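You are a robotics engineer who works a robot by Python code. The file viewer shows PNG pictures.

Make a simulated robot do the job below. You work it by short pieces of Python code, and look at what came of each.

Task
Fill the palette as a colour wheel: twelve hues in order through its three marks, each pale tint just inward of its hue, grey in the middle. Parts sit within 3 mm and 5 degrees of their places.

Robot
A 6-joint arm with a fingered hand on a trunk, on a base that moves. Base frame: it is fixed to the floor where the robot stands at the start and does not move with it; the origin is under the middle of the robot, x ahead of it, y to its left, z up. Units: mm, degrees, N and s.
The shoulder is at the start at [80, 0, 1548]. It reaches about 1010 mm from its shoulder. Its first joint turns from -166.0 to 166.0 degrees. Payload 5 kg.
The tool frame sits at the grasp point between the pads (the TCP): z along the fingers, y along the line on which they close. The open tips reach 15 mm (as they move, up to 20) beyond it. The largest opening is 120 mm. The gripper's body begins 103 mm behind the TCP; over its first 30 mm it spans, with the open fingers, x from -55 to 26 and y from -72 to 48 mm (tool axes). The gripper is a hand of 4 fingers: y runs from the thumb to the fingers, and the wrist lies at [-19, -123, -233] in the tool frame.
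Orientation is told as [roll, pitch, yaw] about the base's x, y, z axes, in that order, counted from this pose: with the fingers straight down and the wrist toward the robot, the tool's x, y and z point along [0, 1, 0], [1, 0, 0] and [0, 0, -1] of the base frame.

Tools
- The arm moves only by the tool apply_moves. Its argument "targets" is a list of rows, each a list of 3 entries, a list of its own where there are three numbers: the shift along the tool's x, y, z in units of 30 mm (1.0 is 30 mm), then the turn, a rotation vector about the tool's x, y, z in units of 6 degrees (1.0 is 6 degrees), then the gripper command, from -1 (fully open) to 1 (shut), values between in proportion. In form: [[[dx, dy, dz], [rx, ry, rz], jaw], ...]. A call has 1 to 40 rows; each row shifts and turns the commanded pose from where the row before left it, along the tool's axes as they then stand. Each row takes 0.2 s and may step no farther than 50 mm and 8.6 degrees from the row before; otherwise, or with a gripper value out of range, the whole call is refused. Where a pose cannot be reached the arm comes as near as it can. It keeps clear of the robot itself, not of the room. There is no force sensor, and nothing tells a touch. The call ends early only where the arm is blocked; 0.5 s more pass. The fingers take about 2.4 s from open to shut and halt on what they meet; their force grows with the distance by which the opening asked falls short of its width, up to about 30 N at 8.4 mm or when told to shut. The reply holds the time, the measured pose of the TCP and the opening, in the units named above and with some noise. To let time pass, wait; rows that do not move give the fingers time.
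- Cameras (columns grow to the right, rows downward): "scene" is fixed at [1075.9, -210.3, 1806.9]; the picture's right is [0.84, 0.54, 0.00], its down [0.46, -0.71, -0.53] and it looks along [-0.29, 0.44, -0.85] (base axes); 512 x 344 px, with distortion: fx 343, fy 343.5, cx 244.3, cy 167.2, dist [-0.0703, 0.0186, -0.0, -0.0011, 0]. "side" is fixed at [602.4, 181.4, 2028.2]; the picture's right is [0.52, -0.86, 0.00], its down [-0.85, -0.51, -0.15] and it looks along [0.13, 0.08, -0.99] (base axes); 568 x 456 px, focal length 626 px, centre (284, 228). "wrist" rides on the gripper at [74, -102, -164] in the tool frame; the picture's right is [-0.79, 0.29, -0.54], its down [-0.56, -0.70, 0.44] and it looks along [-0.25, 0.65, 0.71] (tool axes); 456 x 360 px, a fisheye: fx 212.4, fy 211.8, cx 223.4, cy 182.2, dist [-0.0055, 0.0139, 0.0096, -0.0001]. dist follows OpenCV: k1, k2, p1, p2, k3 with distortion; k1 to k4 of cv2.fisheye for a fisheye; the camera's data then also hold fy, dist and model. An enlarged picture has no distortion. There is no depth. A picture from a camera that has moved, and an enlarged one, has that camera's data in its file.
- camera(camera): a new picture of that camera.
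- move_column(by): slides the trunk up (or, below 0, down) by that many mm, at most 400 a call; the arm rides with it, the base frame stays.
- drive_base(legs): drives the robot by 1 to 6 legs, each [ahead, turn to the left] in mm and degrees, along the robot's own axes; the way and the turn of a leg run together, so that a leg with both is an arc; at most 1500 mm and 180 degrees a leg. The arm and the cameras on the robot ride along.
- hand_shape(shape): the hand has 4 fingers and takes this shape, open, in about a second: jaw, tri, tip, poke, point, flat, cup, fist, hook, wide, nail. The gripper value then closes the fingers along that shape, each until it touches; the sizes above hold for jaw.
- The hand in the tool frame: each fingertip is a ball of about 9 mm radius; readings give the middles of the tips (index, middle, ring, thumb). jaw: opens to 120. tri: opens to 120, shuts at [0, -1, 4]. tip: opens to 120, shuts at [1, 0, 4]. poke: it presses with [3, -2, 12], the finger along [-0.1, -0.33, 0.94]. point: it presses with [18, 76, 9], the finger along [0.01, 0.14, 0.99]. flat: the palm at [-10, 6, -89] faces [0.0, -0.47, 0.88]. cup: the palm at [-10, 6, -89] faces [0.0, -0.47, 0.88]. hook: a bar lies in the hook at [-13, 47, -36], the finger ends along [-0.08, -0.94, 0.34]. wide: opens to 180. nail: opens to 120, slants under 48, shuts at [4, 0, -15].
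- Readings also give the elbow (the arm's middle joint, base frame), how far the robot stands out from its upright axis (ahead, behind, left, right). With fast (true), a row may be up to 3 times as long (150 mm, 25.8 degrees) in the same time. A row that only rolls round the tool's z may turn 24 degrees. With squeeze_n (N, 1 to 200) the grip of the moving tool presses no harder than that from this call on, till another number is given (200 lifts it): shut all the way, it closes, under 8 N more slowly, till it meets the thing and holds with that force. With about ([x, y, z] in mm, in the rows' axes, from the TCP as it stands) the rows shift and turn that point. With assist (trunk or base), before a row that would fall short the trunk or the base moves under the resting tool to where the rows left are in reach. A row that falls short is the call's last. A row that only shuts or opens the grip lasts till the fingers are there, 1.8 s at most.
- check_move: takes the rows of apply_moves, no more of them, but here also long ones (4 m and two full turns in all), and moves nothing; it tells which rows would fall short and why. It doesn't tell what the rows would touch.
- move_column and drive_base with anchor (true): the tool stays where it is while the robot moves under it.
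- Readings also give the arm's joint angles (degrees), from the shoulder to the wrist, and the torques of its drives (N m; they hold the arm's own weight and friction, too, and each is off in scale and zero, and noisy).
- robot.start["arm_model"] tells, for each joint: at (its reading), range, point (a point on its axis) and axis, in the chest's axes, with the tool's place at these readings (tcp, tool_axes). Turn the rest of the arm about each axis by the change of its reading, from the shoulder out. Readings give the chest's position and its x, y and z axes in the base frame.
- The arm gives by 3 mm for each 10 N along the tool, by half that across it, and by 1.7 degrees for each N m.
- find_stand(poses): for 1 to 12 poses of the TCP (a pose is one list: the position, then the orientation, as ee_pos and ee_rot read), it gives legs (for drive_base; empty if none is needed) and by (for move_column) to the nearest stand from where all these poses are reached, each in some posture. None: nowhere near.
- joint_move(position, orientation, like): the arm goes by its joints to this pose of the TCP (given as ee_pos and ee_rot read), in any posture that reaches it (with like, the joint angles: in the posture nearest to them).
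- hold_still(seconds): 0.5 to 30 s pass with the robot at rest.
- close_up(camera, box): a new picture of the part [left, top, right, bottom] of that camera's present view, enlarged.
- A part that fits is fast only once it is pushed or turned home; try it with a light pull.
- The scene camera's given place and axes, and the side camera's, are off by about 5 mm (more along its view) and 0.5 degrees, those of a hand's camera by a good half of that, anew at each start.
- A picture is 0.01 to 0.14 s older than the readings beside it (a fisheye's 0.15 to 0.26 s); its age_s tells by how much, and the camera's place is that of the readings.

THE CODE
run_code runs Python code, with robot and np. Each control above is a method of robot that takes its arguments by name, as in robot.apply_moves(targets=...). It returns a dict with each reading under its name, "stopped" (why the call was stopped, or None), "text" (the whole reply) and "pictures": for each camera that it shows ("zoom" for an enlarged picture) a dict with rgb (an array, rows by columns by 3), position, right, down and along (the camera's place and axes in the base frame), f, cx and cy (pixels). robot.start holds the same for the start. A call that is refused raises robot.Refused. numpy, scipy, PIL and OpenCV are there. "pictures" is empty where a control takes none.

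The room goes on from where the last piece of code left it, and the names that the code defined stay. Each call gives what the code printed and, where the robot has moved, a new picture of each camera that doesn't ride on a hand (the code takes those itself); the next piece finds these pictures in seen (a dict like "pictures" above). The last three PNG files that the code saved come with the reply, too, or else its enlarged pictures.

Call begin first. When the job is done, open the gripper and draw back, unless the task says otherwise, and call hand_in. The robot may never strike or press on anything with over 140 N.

Request:
begin()

```text
The code runs in /workdir/runs/start0.
time: 0.0
ee_pos: [215.9, 554.7, 1130.8]
ee_rot: [0.0, -0.1, 0.1]
opening: 120.0
shape: jaw
fingertips: [[7.9, 68.3, 4.5], [-13.8, 68.6, 4.9], [-36.2, 69.4, 0.1], [0.6, -69.3, 2.3]]
joint angles: [-88.7, 28.9, 0.0, 94.3, -41.7, -115.2, 67.6]
joint torques: [0.11, 22.26, -1.31, 7.24, -1.02, 0.54, -0.14]
elbow: [86.4, 230.2, 1208.7]
trunk travel left (down, up): [-827.0, 13.0]
robot x, y, heading: [-0.3, 1.1, -0.1]
stands out: [307.0, 296.0, 647.0, 338.0]
chest position: [0.3, 0.4, 1547.2]
chest axes: [[1.0, 0.0, 0.0], [0.0, 1.0, -0.0002], [0.0, 0.0002, 1.0]]
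at 0 s; pictures: scene, side
```

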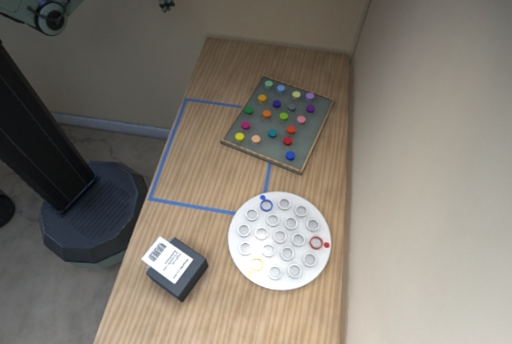

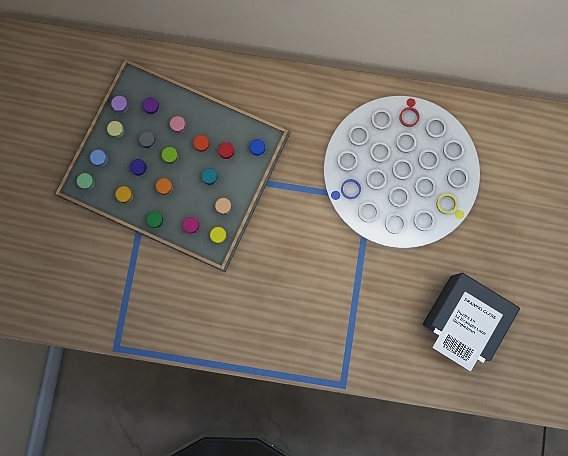

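```python
from PIL import Image
import cv2, json
s=robot.start
print({k:v for k,v in s.items() if k not in('pictures','text')})
print({k:{a:b for a,b in v.items() if a!='rgb'} for k,v in s['pictures'].items()})
def save(p,name,scale=1):
    im=Image.fromarray(np.asarray(p['rgb']).astype(np.uint8))
    if scale!=1: im=im.resize((int(im.width*scale),int(im.height*scale)),Image.LANCZOS)
    im.save(name)
z1=robot.close_up(camera='side',box=[50,55,300,280])
z2=robot.close_up(camera='side',box=[315,85,495,255])
z3=robot.close_up(camera='side',box=[410,260,530,380])
for i,z in enumerate([z1,z2,z3]):
    p=z['pictures']['zoom'];print(p['rgb'].shape,{a:b for a,b in p.items() if a!='rgb'}); save(p,f'z{i}.png')
```

```text
{'stopped': None, 'time': 0.0, 'ee_pos': [215.9, 554.7, 1130.8], 'ee_rot': [0.0, -0.1, 0.1], 'opening': 120.0, 'shape': 'jaw', 'fingertips': [[7.9, 68.3, 4.5], [-13.8, 68.6, 4.9], [-36.2, 69.4, 0.1], [0.6, -69.3, 2.3]], 'joint angles': [-88.7, 28.9, 0.0, 94.3, -41.7, -115.2, 67.6], 'joint torques': [0.11, 22.26, -1.31, 7.24, -1.02, 0.54, -0.14], 'elbow': [86.4, 230.2, 1208.7], 'trunk travel left (down, up)': [-827.0, 13.0], 'robot x, y, heading': [-0.3, 1.1, -0.1], 'stands out': [307.0, 296.0, 647.0, 338.0], 'chest position': [0.3, 0.4, 1547.2], 'chest axes': [[1.0, 0.0, 0.0], [0.0, 1.0, -0.0002], [0.0, 0.0002, 1.0]], 'arm_model': {'at': [-88.69, 28.89, 0.0, 94.27, -41.67, -115.17, 67.62], 'range': [[-164.0, 164.0], [-66.0, 124.0], [0.0, 0.0], [2.0, 147.0], [-164.0, 164.0], [-115.0, 115.0], [-172.0, 172.0]], 'point': [[79.9, -0.3, 105.1], [79.9, -0.3, 0.1], [81.3, 58.7, -106.9], [85.2, 230.3, -337.6], [87.8, 342.5, -310.5], [92.2, 535.9, -184.1], [134.4, 535.9, -240.0]], 'axis': [[0.0, 0.0002, -1.0], [0.9997, -0.0229, 0.0], [0.0, 0.0, 0.0], [0.9997, -0.0229, 0.0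], [0.0192, 0.8368, 0.5471], [0.7385, -0.3807, 0.5565], [0.6019, 0.0002, -0.7986]], 'slides': [False, False, False, False, False, False, False], 'tcp': [215.2, 555.4, -417.1], 'tool_axes': [[-0.0001, 1.0, 0.0002], [1.0, 0.0001, 0.0001], [0.0001, 0.0002, -1.0]]}}
{'scene': {'position': array([1075.9, -210.3, 1806.9]), 'right': array([0.8404, 0.5419, 0.    ]), 'down': array([ 0.4605, -0.7142, -0.5272]), 'along': array([-0.2857,  0.4431, -0.8497]), 'f': 343.0, 'cx': 244.3, 'cy': 167.2, 'fy': 343.5, 'dist': array([-0.0703,  0.0186, -0.    , -0.0011,  0.    ]), 'model': 'radial', 'age_s': 0.027}, 'wrist': {'position': array([ 114.3,  627.8, 1294.4]), 'right': array([ 0.2887, -0.7896,  0.5415]), 'down': array([-0.7007, -0.5596, -0.4425]), 'along': array([ 0.6525, -0.2516, -0.7148]), 'f': 212.4, 'cx': 223.4, 'cy': 182.2, 'fy': 211.8, 'dist': array([-0.0055,  0.0139,  0.0096, -0.0001]), 'model': 'fisheye', 'age_s': 0.229}, 'side': {'position': array([ 602.4,  181.4, 2028.2]), 'right': array([ 0.5154, -0.857 ,  0.    ]), 'down': array([-0.8471, -0.5094, -0.1515]), 'along': array([ 0.1298,  0.0781, -0.9885]), 'f': 626.4, 'cx': 284.0, 'cy': 228.0, 'age_s': 0.024}}
(456, 568, 3) {'position': array([ 602.4,  181.4, 2028.2]), 'right': array([ 0.5154, -0.857 ,  0.    ]), 'down': array([-0.8471, -0.5094, -0.1515]), 'along': array([ 0.1298,  0.0781, -0.9885]), 'f': 1269.6, 'cx': 504.9, 'cy': 350.6, 'age_s': 0.024}
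(456, 568, 3) {'position': array([ 602.4,  181.4, 2028.2]), 'right': array([ 0.5154, -0.857 ,  0.    ]), 'down': array([-0.8471, -0.5094, -0.1515]), 'along': array([ 0.1298,  0.0781, -0.9885]), 'f': 1680.3, 'cx': -40.6, 'cy': 383.6, 'age_s': 0.024}
(456, 568, 3) {'position': array([ 602.4,  181.4, 2028.2]), 'right': array([ 0.5154, -0.857 ,  0.    ]), 'down': array([-0.8471, -0.5094, -0.1515]), 'along': array([ 0.1298,  0.0781, -0.9885]), 'f': 2380.4, 'cx': -422.8, 'cy': -121.6, 'age_s': 0.024}
at 0 s; pictures: z0.png, z1.png, z2.png
```

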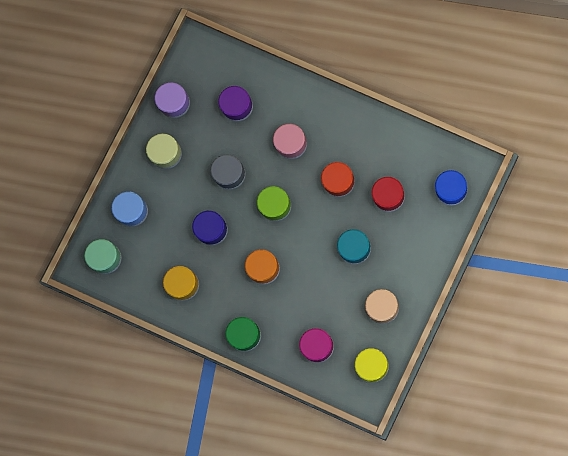

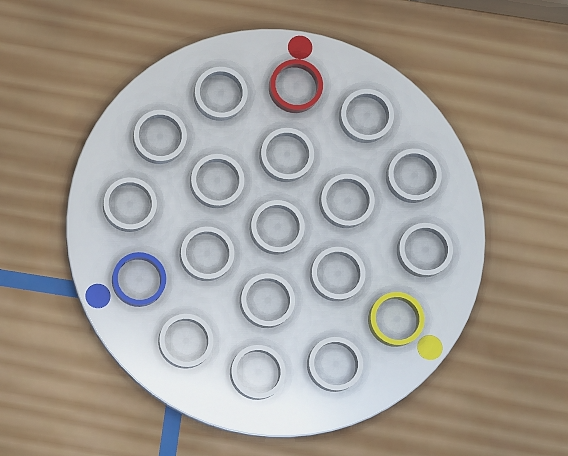

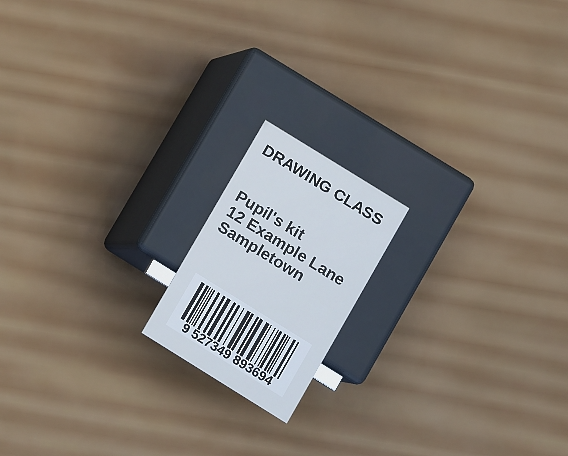

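```python
z4=robot.close_up(camera='scene',box=[215,70,345,180])
z5=robot.close_up(camera='scene',box=[220,185,340,295])
z6=robot.camera(camera='wrist')
for i,z in enumerate([z4,z5]):
    p=z['pictures']['zoom'];print(p['rgb'].shape,{a:b for a,b in p.items() if a!='rgb'}); save(p,f'z{i}.png',2)
save(z6['pictures']['wrist'],'z2.png',2)
```

```text
(346, 512, 3) {'position': array([1075.9, -210.3, 1806.9]), 'right': array([0.8404, 0.5419, 0.    ]), 'down': array([ 0.4605, -0.7142, -0.5272]), 'along': array([-0.2857,  0.4431, -0.8497]), 'f': 1066.9, 'cx': 143.0, 'cy': 305.5, 'age_s': 0.027}
(346, 512, 3) {'position': array([1075.9, -210.3, 1806.9]), 'right': array([0.8404, 0.5419, 0.    ]), 'down': array([ 0.4605, -0.7142, -0.5272]), 'along': array([-0.2857,  0.4431, -0.8497]), 'f': 1060.0, 'cx': 143.5, 'cy': -55.1, 'age_s': 0.027}
at 0 s; pictures: z0.png, z1.png, z2.png
```

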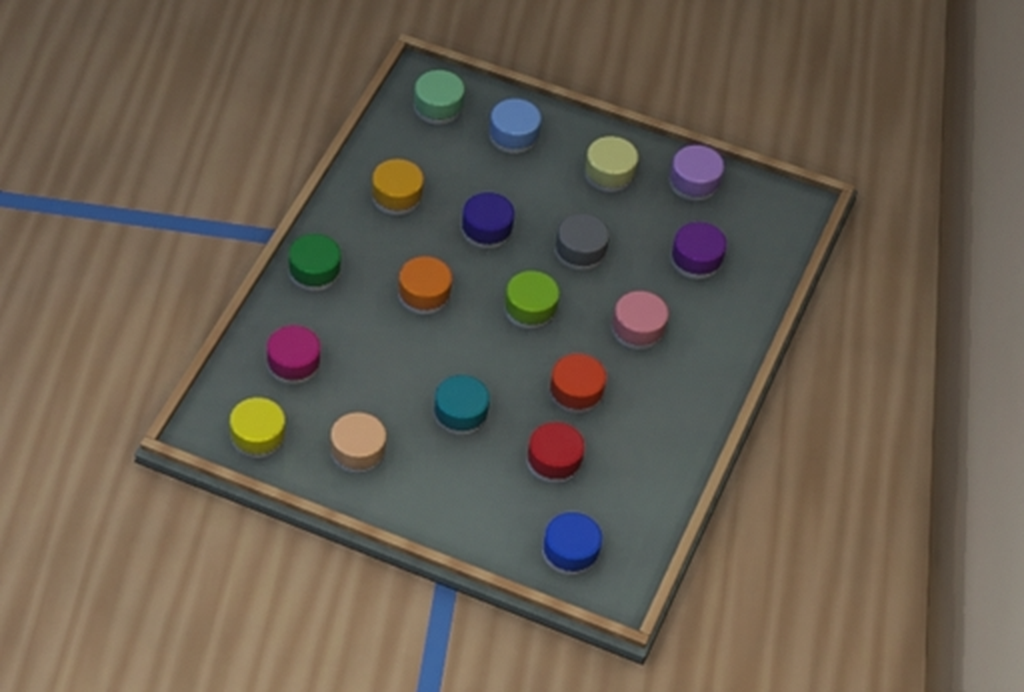

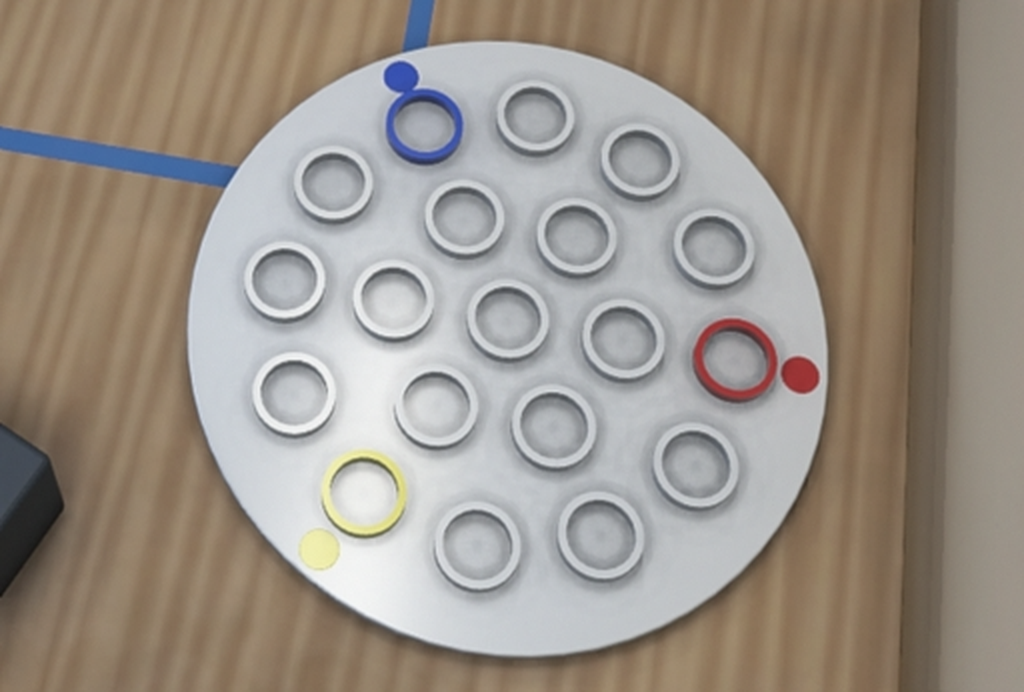

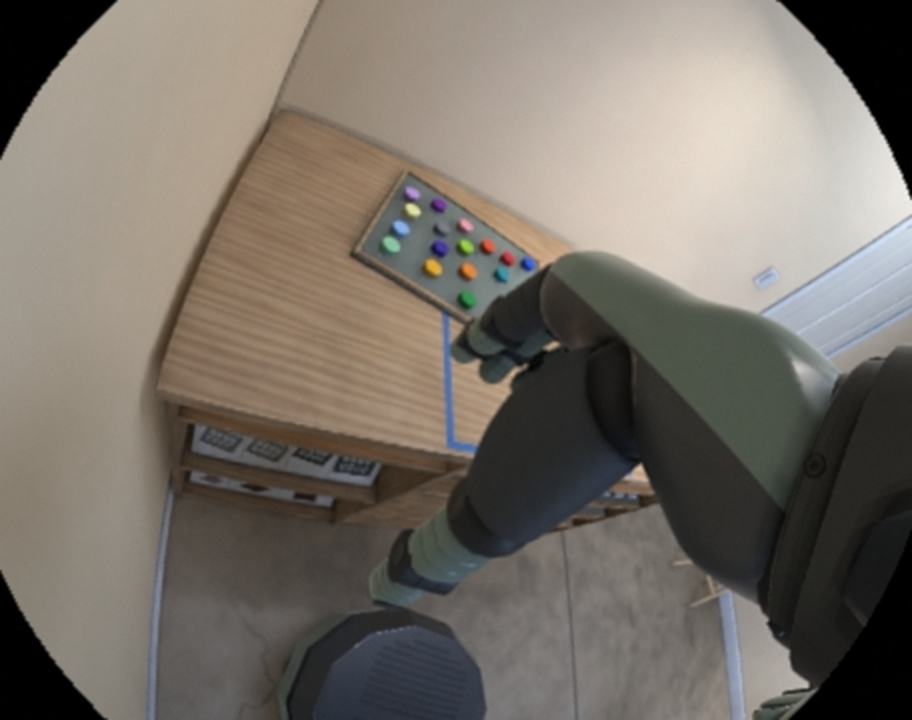

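```python
def ray(p,u,v):
    x=(u-p['cx'])/p['f']; y=(v-p['cy'])/p.get('fy',p['f'])
    if p.get('model')=='fisheye':
        pt=cv2.fisheye.undistortPoints(np.array([[[x,y]]],float),np.eye(3),np.array(p['dist'],float))[0,0]; x,y=pt
    elif p.get('model')=='radial':
        pt=cv2.undistortPoints(np.array([[[x,y]]],float),np.eye(3),np.array(p['dist'],float))[0,0]; x,y=pt
    d=np.array(p['right'])*x+np.array(p['down'])*y+np.array(p['along'])
    return np.array(p['position'],float),d/np.linalg.norm(d)
def onz(p,u,v,z):
    o,d=ray(p,u,v); return o+d*(z-o[2])/d[2]
def proj(p,P):
    P=np.atleast_2d(np.array(P,float))-np.array(p['position'])
    R=np.array([p['right'],p['down'],p['along']]); c=P@np.linalg.inv(R)
    if p.get('model')=='fisheye':
        r=np.hypot(c[:,0],c[:,1]); th=np.arctan2(r,c[:,2]); k=p['dist']
        td=th*(1+k[0]*th**2+k[1]*th**4+k[2]*th**6+k[3]*th**8); x=c[:,0]/r*td;y=c[:,1]/r*td
    else:
        x=c[:,0]/c[:,2];y=c[:,1]/c[:,2]
        if p.get('model')=='radial':
            k=p['dist'];r2=x*x+y*y;g=1+k[0]*r2+k[1]*r2*r2+k[4]*r2**3
            x,y=x*g+2*k[2]*x*y+k[3]*(r2+2*x*x), y*g+k[2]*(r2+2*y*y)+2*k[3]*x*y
    return np.c_[x*p['f']+p['cx'],y*p.get('fy',p['f'])+p['cy']]
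def tri(rays):
    A=np.zeros((3,3));b=np.zeros(3)
    for o,d in rays:
        M=np.eye(3)-np.outer(d,d);A+=M;b+=M@o
    X=np.linalg.solve(A,b)
    return X,[np.linalg.norm(np.cross(X-o,d)) for o,d in rays]
S1=z1['pictures']['zoom'];S2=z2['pictures']['zoom'];C1=z4['pictures']['zoom'];C2=z5['pictures']['zoom']
pans={'lav':((170.5,97.5),(698,165)),'violet':((234.5,101.5),(699,242)),'pink':((289,139),(641,312)),'redor':((337,177.5),(579,374)),
'red':((387.5,192),(557,443)),'blue':((451,186),(573,535)),'pyel':((162,149),(612,156)),'grey':((227,170),(582,234)),'yelgr':((273,201.5),(532,291)),
'teal':((353,245),(462,396)),'pblue':((127.5,207),(515,118)),'indigo':((209,226),(488,212)),'orange':((261,265),(426,277)),'peach':((381,305),(358,434)),
'pgreen':((100.5,255),(439,89)),'amber':((179,281.5),(398,178)),'green':((242,333),(315,253)),'magenta':((316,344.5),(294,346)),'yellow':((371,364),(258,419))}
for k,(a,b) in pans.items():
    X,e=tri([ray(S1,*a),ray(C1,b[0]/2,b[1]/2)]);print(k,X.round(1),np.round(e,1))
wl={'red':((296,85),(735,359)),'blue':((139,279),(425,125)),'yellow':((397.5,318.5),(365,492)),'mid':((277.5,226),(508,319)),'dotr':((300,47),(800,375)),'dotb':((98,296),(401,76)),'doty':((430,347.5),(319,549))}
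for k,(a,b) in wl.items():
    X,e=tri([ray(S2,*a),ray(C2,b[0]/2,b[1]/2)]);print(k,X.round(1),np.round(e,1))
for a,b in [((184,10),(853,188)),((514,153),(645,641)),((382,433),(143,444)),((42,281),(405,37))]:
    X,e=tri([ray(S1,*a),ray(C1,b[0]/2,b[1]/2)]);print('corner',X.round(1),np.round(e,1))
sp=s['pictures']
for a,b in [((117,349),(186,100)),((344,385),(151,200))]:
    X,e=tri([ray(sp['side'],*a),ray(sp['scene'],*b)]);print('tape',X.round(1),np.round(e,1))
```

```text
lav [798.6 669.8 873.3] [0.2 0.2]
violet [826.6 615.5 874. ] [0. 0.]
pink [822.5 551.9 873. ] [0.3 0.3]
redor [814.2 493.1 873.6] [0.7 0.7]
red [826.8 445.2 873.5] [0.8 0.8]
blue [862.8 397.4 873. ] [1. 1.]
pyel [752.2 649.1 872.7] [0.1 0.1]
grey [766.7 585.4 872.8] [0. 0.]
yelgr [763.3 531.9 873.1] [0.2 0.2]
teal [767.1 446.1 872. ] [0.7 0.7]
pblue [688.3 645.9 871.9] [0.4 0.4]
indigo [712.5 570.4 873.1] [0. 0.]
orange [706.6 509.3 871.4] [0.4 0.4]
peach [732.3 393.8 870.8] [0.6 0.6]
pgreen [637.1 642.4 871.3] [0.2 0.2]
amber [653.9 565.9 871.6] [0.1 0.1]
green [643.7 489.8 871.7] [0.6 0.6]
magenta [670.  425.8 871.3] [0.9 0.9]
yellow [680.7 372.7 870.7] [0.9 0.9]
red [1068.7  178.8  862.6] [1.7 1.7]
blue [887.2 204.4 860.1] [1.8 1.8]
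yellow [956.9  34.  861. ] [2.5 2.5]
mid [971.1 139.1 861.7] [1.8 1.8]
dotr [1097.3  190.3  857.5] [1.6 1.6]
dotb [862.4 223.2 855.6] [1.6 1.6]
doty [952.3   3.3 854.4] [2.4 2.4]
corner [881.2 711.5 863.8] [0.3 0.3]
corner [923.5 364.8 864.7] [1.4 1.4]
corner [632.1 331.9 858.7] [0.7 0.7]
corner [588.9 681.9 857.1] [0.7 0.7]
tape [403.1 424.6 841.3] [0.6 0.6]
tape [565.9  31.2 836.8] [3.3 3.3]
at 0 s; pictures: none, as the robot has not moved
```

```python
for uv in [(0,336),(284,381),(568,427),(100,22),(568,101)]:
    P=onz(sp['side'],*uv,843);print(uv,P.round(0), 'n',round(0.924*P[0]+0.382*P[1]),'t',round(0.382*P[0]-0.924*P[1]))
for uv in [(207,37),(352,55),(95,343),(340,343)]:
    P=onz(sp['scene'],*uv,843);print(uv,P.round(0), 'n',round(0.924*P[0]+0.382*P[1]),'t',round(0.382*P[0]-0.924*P[1]))
for yaw in (0,22):
    poses=[[1069,179,865,0,0,yaw],[1040,60,865,0,0,yaw],[957,34,865,0,0,yaw],[798,670,865,0,0,yaw],[637,642,865,0,0,yaw],[680,372,865,0,0,yaw],[1069,179,930,0,0,yaw],[680,372,930,0,0,yaw],[798,670,930,0,0,yaw]]
    print(robot.find_stand(poses=poses)['text'])
a=robot.close_up(camera='scene',box=[245,105,305,150])['pictures']['zoom'];save(a,'z0.png',2)
b=robot.close_up(camera='scene',box=[265,215,335,265])['pictures']['zoom'];save(b,'z1.png',2)
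c=robot.close_up(camera='side',box=[110,90,200,166])['pictures']['zoom'];save(c,'z2.png',2)
print(a['f'],b['f'],c['f'])
```

```text
(0, 336) [310. 624. 843.] n 525 t -458
(284, 381) [513. 128. 843.] n 523 t 78
(568, 427) [ 710. -359.  843.] n 519 t 603
(100, 22) [927. 809. 843.] n 1166 t -394
(568, 101) [1265.  -75.  843.] n 1140 t 552
(207, 37) [251. 768. 843.] n 525 t -613
(352, 55) [ 833. 1008.  843.] n 1154 t -613
(95, 343) [ 718. -360.  843.] n 525 t 607
(340, 343) [1244.  -19.  843.] n 1142 t 492
legs: [[0.0, 18.4], [237.2, 0.0], [0.0, 11.6]]
by: -200.0
legs: [[0.0, 18.4], [237.2, 0.0], [0.0, -18.4]]
by: -200.0
2620.7 2326.5 3758.5
at 0 s; pictures: scene, side, z0.png, z1.png, z2.png
```

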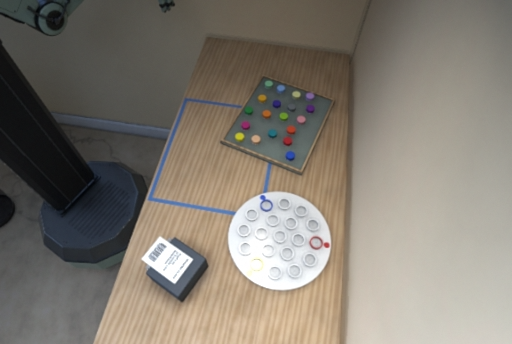

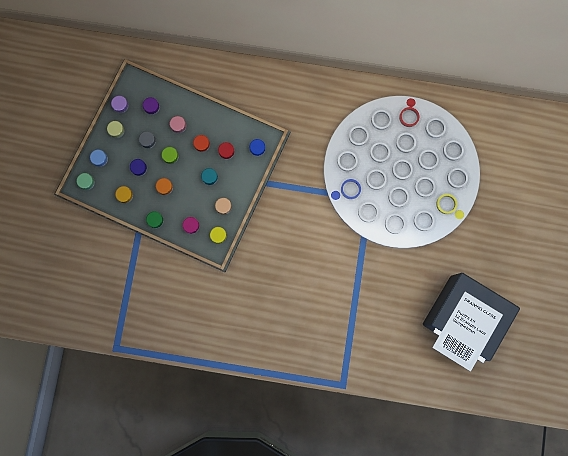

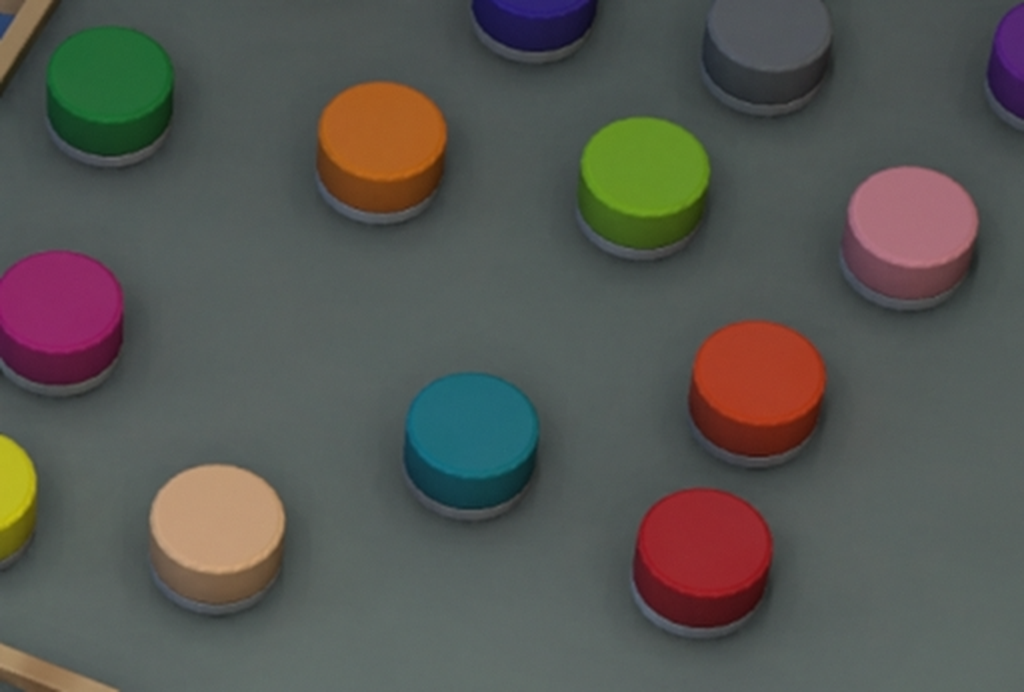

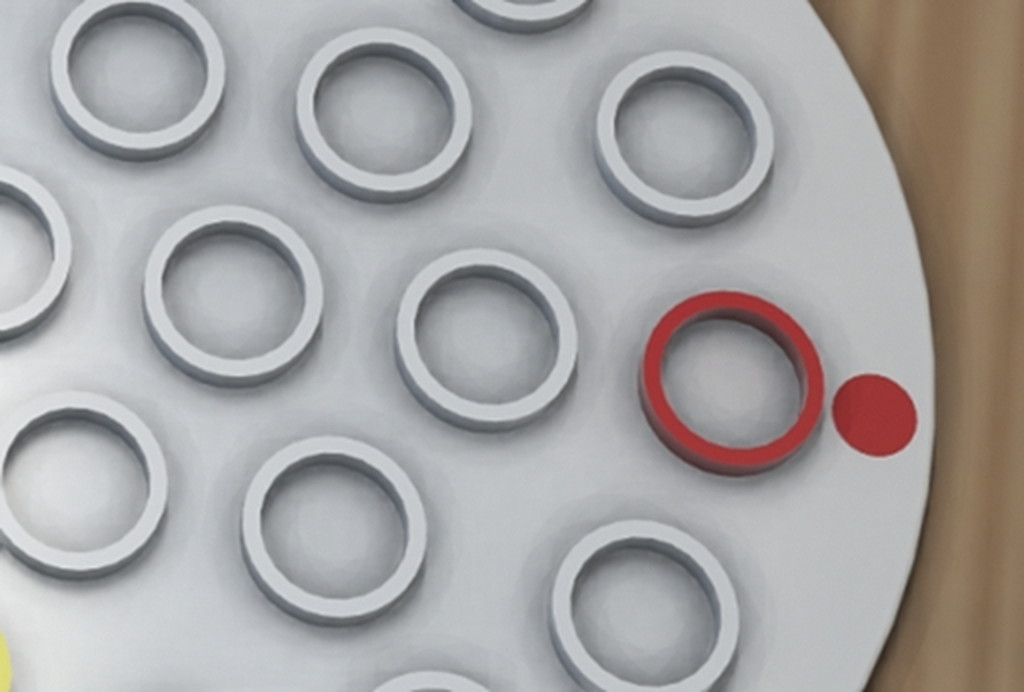

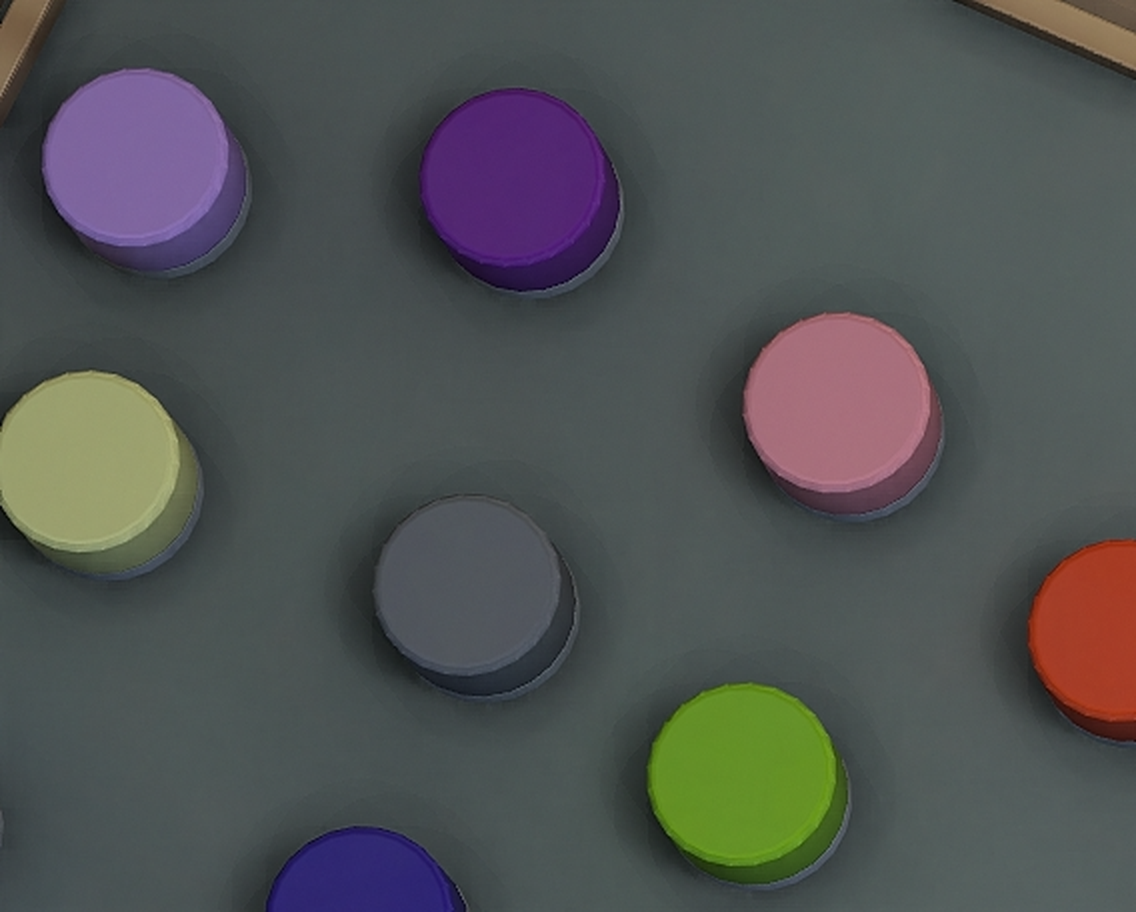

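```python
c=robot.close_up(camera='side',box=[365,95,455,170])['pictures']['zoom'];save(c,'z0.png',2);print(c['f'],c['cx'],c['cy']);Wz=c
c=robot.close_up(camera='side',box=[175,180,265,255])['pictures']['zoom'];save(c,'z1.png',2);print(c['f'],c['cx'],c['cy']);Pz=c
def ortho(p,cen,z,half=30,res=0.1):
    g=np.arange(-half,half,res)+res/2
    X,Y=np.meshgrid(g,g)  # image right=+x, down=-y
    P=np.c_[(cen[0]+X).ravel(),(cen[1]-Y).ravel(),np.full(X.size,z)]
    uv=proj(p,P).reshape(X.shape+(2,)).astype(np.float32)-0.5
    return cv2.remap(np.asarray(p['rgb']).astype(np.uint8),uv[...,0],uv[...,1],cv2.INTER_CUBIC)
o1=ortho(Wz,onz(S2,296,85,862),862,25,0.1);o2=ortho(Pz,onz(S1,371,364,871),871,25,0.1)
Image.fromarray(np.hstack([o1,o2])).save('z2.png')
```

```text
3808.7 -482.1 808.6
3808.7 673.1 291.8
at 0 s; pictures: z0.png, z1.png, z2.png
```

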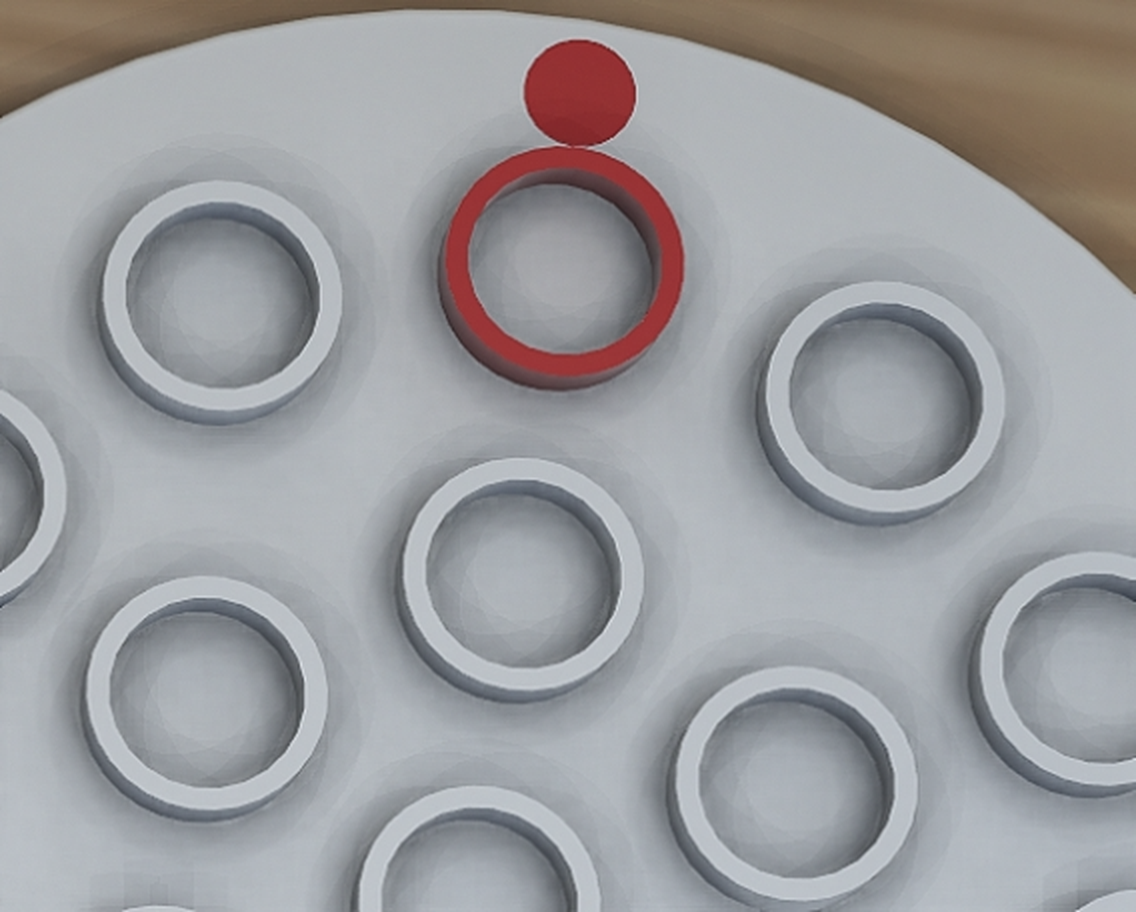

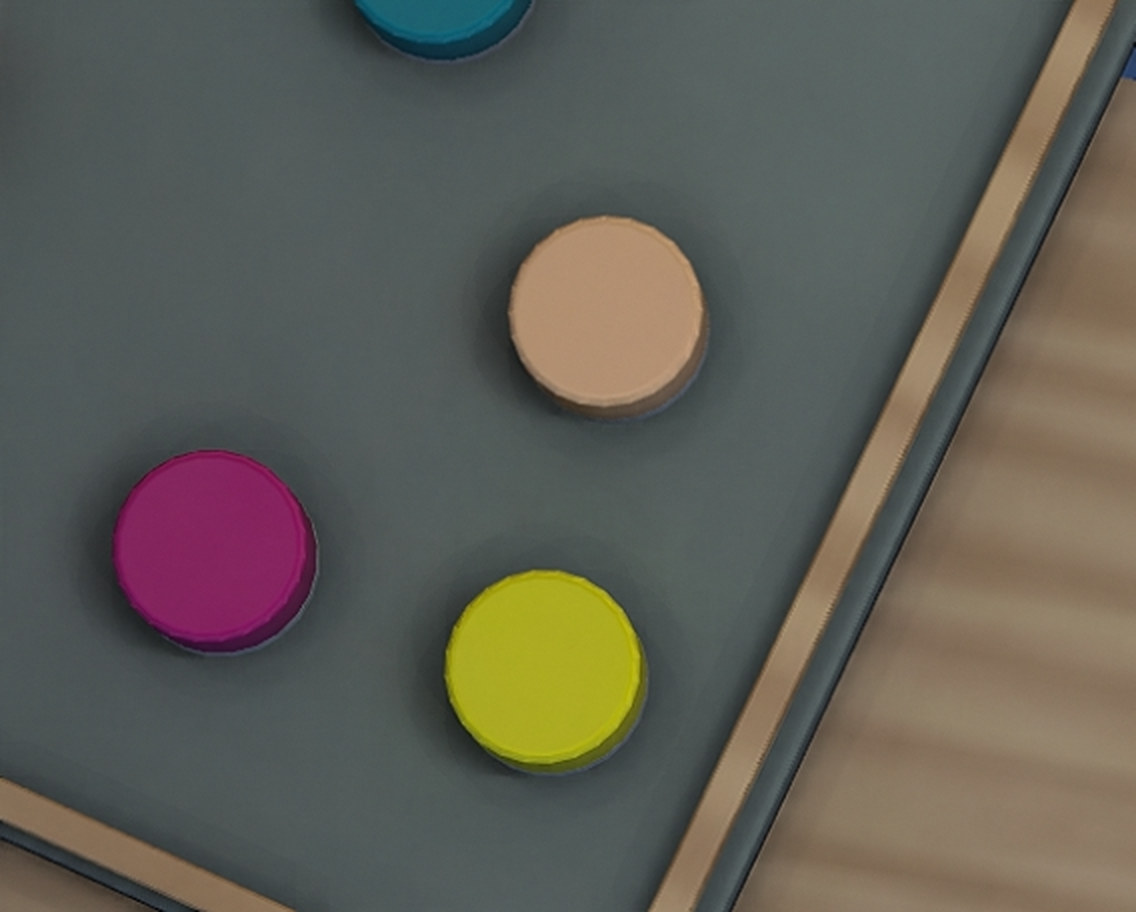

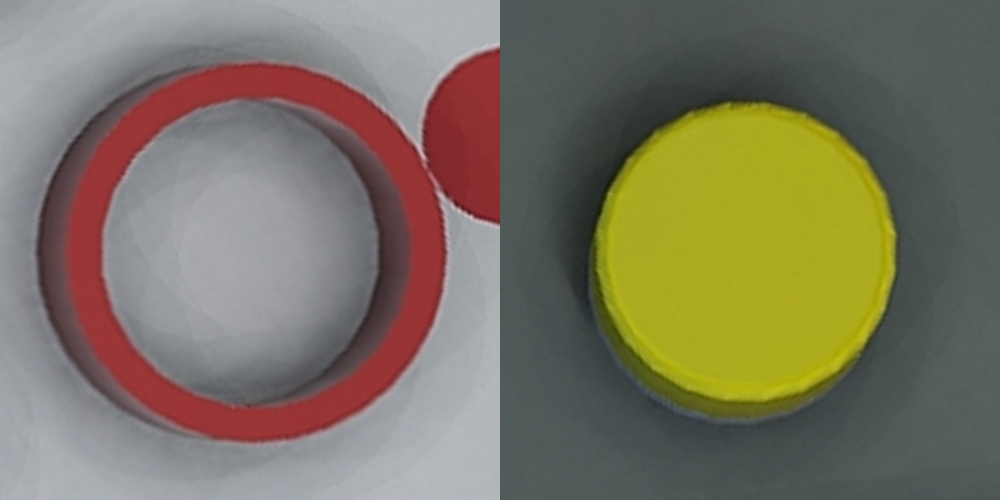

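```python
from scipy.spatial.transform import Rotation as Rot
from scipy.optimize import least_squares
am=s['arm_model']
R0=np.array([[0,1,0],[1,0,0],[0,0,-1]],float).T  # columns = tool axes
def rpy2R(r): return Rot.from_euler('xyz',r,degrees=True).as_matrix()@R0
def R2rpy(R): return Rot.from_matrix(R@R0.T).as_euler('xyz',degrees=True)
def fk(q):
    R=np.eye(3);t=np.zeros(3);pts=[]
    for i in range(7):
        a=np.array(am['axis'][i]);p=np.array(am['point'][i])
        pts.append(R@p+t)
        if np.linalg.norm(a)<.5: continue
        Ri=Rot.from_rotvec(a/np.linalg.norm(a)*np.radians(q[i]-am['at'][i])).as_matrix()
        t=R@(p-Ri@p)+t;R=R@Ri
    return R@np.array(am['tcp'])+t,R@np.array(am['tool_axes']).T,pts
idx=[0,1,3,4,5,6]
lo=np.array([am['range'][i][0] for i in idx]);hi=np.array([am['range'][i][1] for i in idx])
def ik(P,R,chest,head,q0):
    Rc=Rot.from_euler('z',head,degrees=True).as_matrix()
    Pl=Rc.T@(np.array(P)-chest);Rl=Rc.T@R
    def f(x):
        q=np.zeros(7);q[idx]=x;p,r,_=fk(q)
        return np.r_[p-Pl,200*Rot.from_matrix(r@Rl.T).as_rotvec()]
    r=least_squares(f,np.clip(np.array(q0)[idx],lo+.01,hi-.01),bounds=(lo,hi),max_nfev=60)
    q=np.zeros(7);q[idx]=r.x
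    return q,np.linalg.norm(r.fun),[Rc@p+chest for p in fk(q)[2]]
nh=np.array([0.924,0.382,0]);th=np.array([0.382,-0.924,0])
for zc in (1250,1350,1450):
  chest=nh*180+th*20+[0,0,zc]
  print('chest',chest)
  for P in [[1069,179,865],[1040,60,865],[887,204,865],[798,670,865],[637,642,865],[680,372,865]]:
    for yaw in (22,):
        q,e,pts=ik(P,rpy2R([0,0,yaw]),chest,22.5,[0,50,0,60,0,-80,0])
        print(P,yaw,q.round(0),round(e,1),'elbow n,z',round(pts[3]@nh),round(pts[3][2]))
```

```text
chest [ 173.96   50.28 1250.  ]
[1069, 179, 865] 22 [ 20.  61.   0.  38.  13. -64. -21.] 0.0 elbow n,z 611 1084
[1040, 60, 865] 22 [ 30.  54.   0.  51.  18. -73. -29.] 0.0 elbow n,z 567 1044
[887, 204, 865] 22 [ 16.  31.   0.  97.   9. -92. -12.] 0.0 elbow n,z 493 921
[798, 670, 865] 22 [-27.  54.   0.  53. -17. -73.  28.] 0.0 elbow n,z 571 1039
[637, 642, 865] 22 [-38.  35.   0.  88. -22. -93.  31.] 0.0 elbow n,z 471 941
[680, 372, 865] 22 [ -12.   15.    0.  124.   -8. -102.    9.] 0.0 elbow n,z 401 867
chest [ 173.96   50.28 1350.  ]
[1069, 179, 865] 22 [ 20.  65.   0.  12.  17. -42. -28.] 5.3 elbow n,z 623 1213
[1040, 60, 865] 22 [ 30.  54.   0.  36.  20. -58. -35.] 0.0 elbow n,z 565 1141
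[887, 204, 865] 22 [ 16.  25.   0.  88.  10. -78. -15.] 0.0 elbow n,z 460 998
[798, 670, 865] 22 [-27.  53.   0.  38. -19. -58.  33.] 0.0 elbow n,z 568 1134
[637, 642, 865] 22 [-38.  30.   0.  80. -22. -80.  36.] 0.0 elbow n,z 448 1018
[680, 372, 865] 22 [-12.   7.   0. 115.  -8. -86.  11.] 0.0 elbow n,z 346 951
chest [ 173.96   50.28 1450.  ]
[1069, 179, 865] 22 [ 19.  57.   0.  12.  19. -29. -31.] 36.4 elbow n,z 602 1260
[1040, 60, 865] 22 [ 29.  57.   0.  12.  28. -35. -46.] 18.3 elbow n,z 576 1259
[887, 204, 865] 22 [ 16.  23.   0.  75.  11. -62. -18.] 0.0 elbow n,z 446 1090
[798, 670, 865] 22 [-27.  57.   0.  12. -28. -35.  46.] 17.0 elbow n,z 581 1259
[637, 642, 865] 22 [-38.  29.   0.  65. -24. -66.  43.] 0.0 elbow n,z 441 1112
[680, 372, 865] 22 [-12.   3.   0. 102.  -8. -69.  13.] 0.0 elbow n,z 317 1045
at 0 s; pictures: none, as the robot has not moved
```

```python
import time
last={'r':s}
def pose(r=None):
    r=r or last['r']; return np.array(r['ee_pos'],float),rpy2R(r['ee_rot'])
def mkrows(P0,Ra,P1,Rb,jaw,step=40,rstep=7.5,n=None):
    P0=np.array(P0,float);P1=np.array(P1,float)
    rv=Rot.from_matrix(Ra.T@Rb).as_rotvec()
    if n is None: n=int(max(1,np.ceil(np.linalg.norm(P1-P0)/step),np.ceil(np.degrees(np.linalg.norm(rv))/rstep)))
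    rows=[];R=Ra.copy()
    for i in range(n):
        d=R.T@(P1-P0)/n
        rows.append([(d/30).tolist(),(np.degrees(rv)/n/6).tolist(),float(jaw)])
        R=R@Rot.from_rotvec(rv/n).as_matrix()
    return rows
def show(r):
    print({k:r.get(k) for k in('stopped','time','ee_pos','ee_rot','opening','joint angles','elbow')})
P,R=pose()
rows=mkrows(P,R,[520,400,1100],rpy2R([0,0,10]),-1)+mkrows([520,400,1100],rpy2R([0,0,10]),[620,230,1100],rpy2R([0,0,15]),-1)
print(robot.check_move(targets=rows)['text'])
r=robot.apply_moves(targets=rows);last['r']=r;print(r['text']);print(r.keys())
```

```text
every row is in reach
fingertips at the last pose, as now bent (base frame): [[682.0, 255.0, 1095.0], [689.0, 234.0, 1094.0], [695.0, 213.0, 1099.0], [552.0, 212.0, 1097.0]]
time: 3.5
ee_pos: [619.6, 229.9, 1099.5]
ee_rot: [0.3, 0.2, 14.9]
opening: 119.6
shape: jaw
fingertips: [[7.9, 68.3, 4.5], [-13.8, 68.6, 4.9], [-36.2, 69.4, 0.1], [0.6, -69.3, 2.3]]
joint angles: [-22.8, 17.9, 0.0, 106.7, -4.6, -88.1, 6.6]
joint torques: [-0.7, 18.61, -1.58, 9.23, 0.04, 1.36, -0.12]
elbow: [229.9, 66.0, 1171.2]
joints allow a turn about the tool's z of: [70.0, -100.0]
trunk travel left (down, up): [-827.0, 13.0]
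robot x, y, heading: [-0.3, 1.1, -0.1]
stands out: [715.0, 296.0, 338.0, 338.0]
chest position: [-0.0, 0.5, 1547.3]
chest axes: [[1.0, 0.0, 0.0002], [0.0, 1.0, -0.0007], [-0.0002, 0.0007, 1.0]]
dict_keys(['stopped', 'text', 'time', 'ee_pos', 'ee_rot', 'opening', 'shape', 'fingertips', 'joint angles', 'joint torques', 'elbow', "joints allow a turn about the tool's z of", 'trunk travel left (down, up)', 'robot x, y, heading', 'stands out', 'chest position', 'chest axes', 'pictures'])
at 3 s; pictures: scene, side
```

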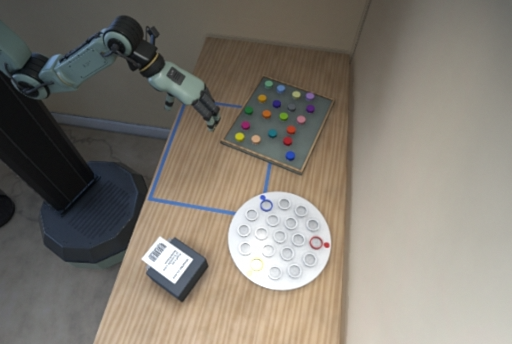

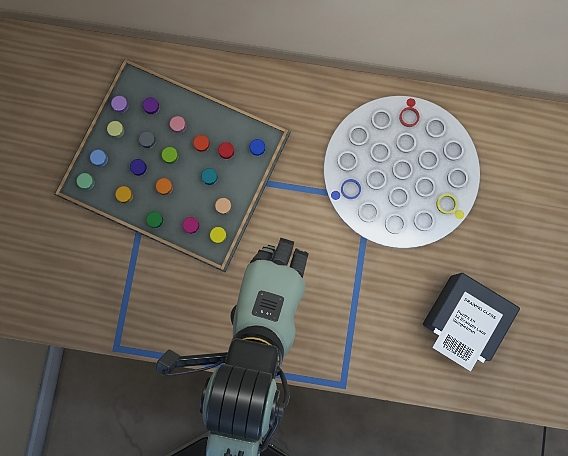

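```python
r=robot.drive_base(legs=[[0,19],[175,0],[0,3.5]]);last['r']=r;print(r['text'])
r=robot.move_column(by=-250,anchor=True);last['r']=r;print(r['text'])
```

```text
time: 7.3
ee_pos: [653.8, 506.1, 1098.8]
ee_rot: [0.1, 0.3, 37.1]
opening: 119.6
shape: jaw
fingertips: [[7.9, 68.3, 4.5], [-13.8, 68.6, 4.9], [-36.2, 69.4, 0.1], [0.6, -69.3, 2.3]]
joint angles: [-22.9, 17.8, 0.0, 106.8, -4.7, -88.1, 6.7]
joint torques: [-0.11, 19.3, -1.52, 9.15, 0.23, 1.29, -0.2]
elbow: [355.9, 202.8, 1174.5]
trunk travel left (down, up): [-827.0, 13.0]
robot x, y, heading: [166.9, 59.5, 22.2]
stands out: [715.0, 296.0, 338.0, 338.0]
chest position: [168.8, 57.6, 1548.0]
chest axes: [[0.925, 0.3801, -0.0005], [-0.3801, 0.925, -0.0001], [0.0004, 0.0002, 1.0]]
time: 10.3
ee_pos: [653.4, 506.6, 1100.9]
ee_rot: [0.1, 0.2, 37.1]
opening: 119.6
shape: jaw
fingertips: [[7.9, 68.3, 4.5], [-13.8, 68.6, 4.9], [-36.2, 69.4, 0.1], [0.6, -69.3, 2.3]]
joint angles: [-22.9, 33.4, 0.0, 115.9, -5.1, -112.7, 4.6]
joint torques: [-0.31, 21.54, -1.76, 6.28, 0.19, 1.43, -0.14]
elbow: [420.9, 269.1, 1061.0]
out of reach, approached as far as the arm can: row 1
trunk travel left (down, up): [-658.0, 182.0]
robot x, y, heading: [166.8, 59.5, 22.2]
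stands out: [715.0, 296.0, 338.0, 338.0]
chest position: [168.1, 58.2, 1380.0]
chest axes: [[0.925, 0.38, -0.0001], [-0.38, 0.925, -0.0001], [0.0001, 0.0002, 1.0]]
at 10 s; pictures: scene, side
```

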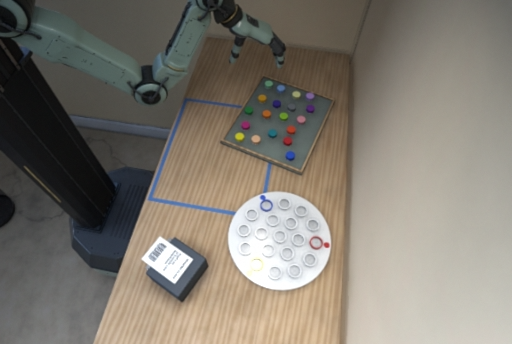

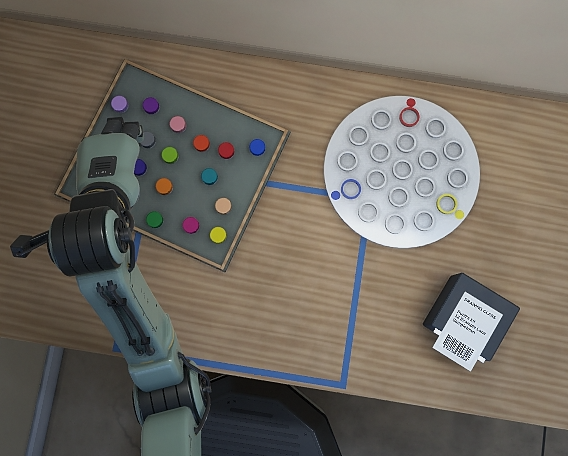

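```python
r=robot.move_column(by=-80);last['r']=r;show(r)
P,R=pose()
rows=mkrows(P,R,[800,330,960],rpy2R([0,0,22]),-1)
print(robot.check_move(targets=rows)['text'])
r=robot.apply_moves(targets=rows);last['r']=r;show(r)
ims=[]
for sh in ('tri','tip','nail'):
    r=robot.hand_shape(shape=sh);print(sh,r['opening'],r['fingertips'])
    for j in (0.25,0.5):
        r=robot.apply_moves(targets=[[[0,0,0],[0,0,0],j]]*3);print(j,r['opening'],r['fingertips'],r['ee_pos'],r['ee_rot'])
    w=robot.camera(camera='wrist');
    z=robot.close_up(camera='scene',box=[170,60,320,200])
    im=np.vstack([cv2.resize(w['pictures']['wrist']['rgb'],(912,720),interpolation=cv2.INTER_CUBIC),cv2.resize(z['pictures']['zoom']['rgb'],(912,616),interpolation=cv2.INTER_CUBIC)])
    Image.fromarray(im).save(f'h_{sh}.png')
last['r']=r
print(w.keys(),w['text'])
```

```text
{'stopped': None, 'time': 11.9, 'ee_pos': [652.5, 507.2, 1020.9], 'ee_rot': [0.1, 0.2, 37.1], 'opening': 119.6, 'joint angles': [-22.9, 33.3, 0.0, 115.8, -5.1, -112.5, 4.6], 'elbow': [420.7, 271.2, 978.1]}
every row is in reach
fingertips at the last pose, as now bent (base frame): [[861.0, 362.0, 954.0], [870.0, 342.0, 953.0], [878.0, 321.0, 958.0], [737.0, 303.0, 957.0]]
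{'stopped': None, 'time': 13.5, 'ee_pos': [800.7, 329.1, 957.3], 'ee_rot': [0.2, 0.0, 22.1], 'opening': 119.6, 'joint angles': [1.1, 28.8, 0.0, 109.3, 0.7, -101.1, -0.4], 'elbow': [457.5, 171.2, 964.9]}
tri 118.6 [[10.9, 67.9, 4.6], [-10.7, 69.0, 5.1], [-32.5, -7.4, -63.2], [0.0, -69.5, 2.3]]
0.25 43.6 [[10.7, 31.1, 5.0], [-10.8, 30.9, 3.6], [-33.1, -7.9, -66.3], [0.3, -31.9, 2.3]] [800.4, 329.2, 957.0] [0.0, -0.1, 22.0]
0.5 26.4 [[11.6, 24.2, 5.3], [-10.0, 24.3, 5.4], [-33.1, -7.9, -66.3], [0.0, -24.2, 4.0]] [800.4, 329.2, 957.0] [0.0, -0.1, 22.0]
tip 109.9 [[1.8, 64.3, 4.9], [-11.7, -4.3, -53.3], [-33.1, -7.9, -66.3], [0.4, -68.9, 1.5]]
0.25 45.0 [[0.2, 30.9, 5.6], [-11.2, -3.8, -54.6], [-32.2, -7.5, -65.4], [-0.6, -32.7, 3.2]] [800.4, 329.2, 957.0] [0.0, -0.1, 22.0]
0.5 29.2 [[1.0, 23.2, 5.0], [-11.9, -2.9, -55.0], [-32.2, -7.5, -65.4], [-0.2, -25.0, 2.9]] [800.4, 329.2, 956.9] [0.0, -0.1, 22.0]
nail 113.8 [[-0.2, 66.9, 4.4], [-11.0, -3.5, -54.0], [-32.2, -7.5, -65.4], [-0.3, -69.5, 2.6]]
0.25 45.0 [[3.3, 32.6, -15.0], [-11.4, -4.1, -55.8], [-32.2, -7.5, -65.4], [1.6, -33.8, -16.8]] [800.4, 329.2, 957.0] [0.0, -0.1, 22.0]
0.5 31.1 [[3.5, 25.0, -14.6], [-12.6, -4.0, -56.2], [-32.2, -7.5, -65.4], [2.6, -24.7, -17.6]] [800.4, 329.2, 957.0] [0.0, -0.1, 22.0]
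dict_keys(['stopped', 'text', 'taken', 'pictures']) taken
at 27 s; pictures: scene, side, h_tri.png, h_tip.png, h_nail.png
```

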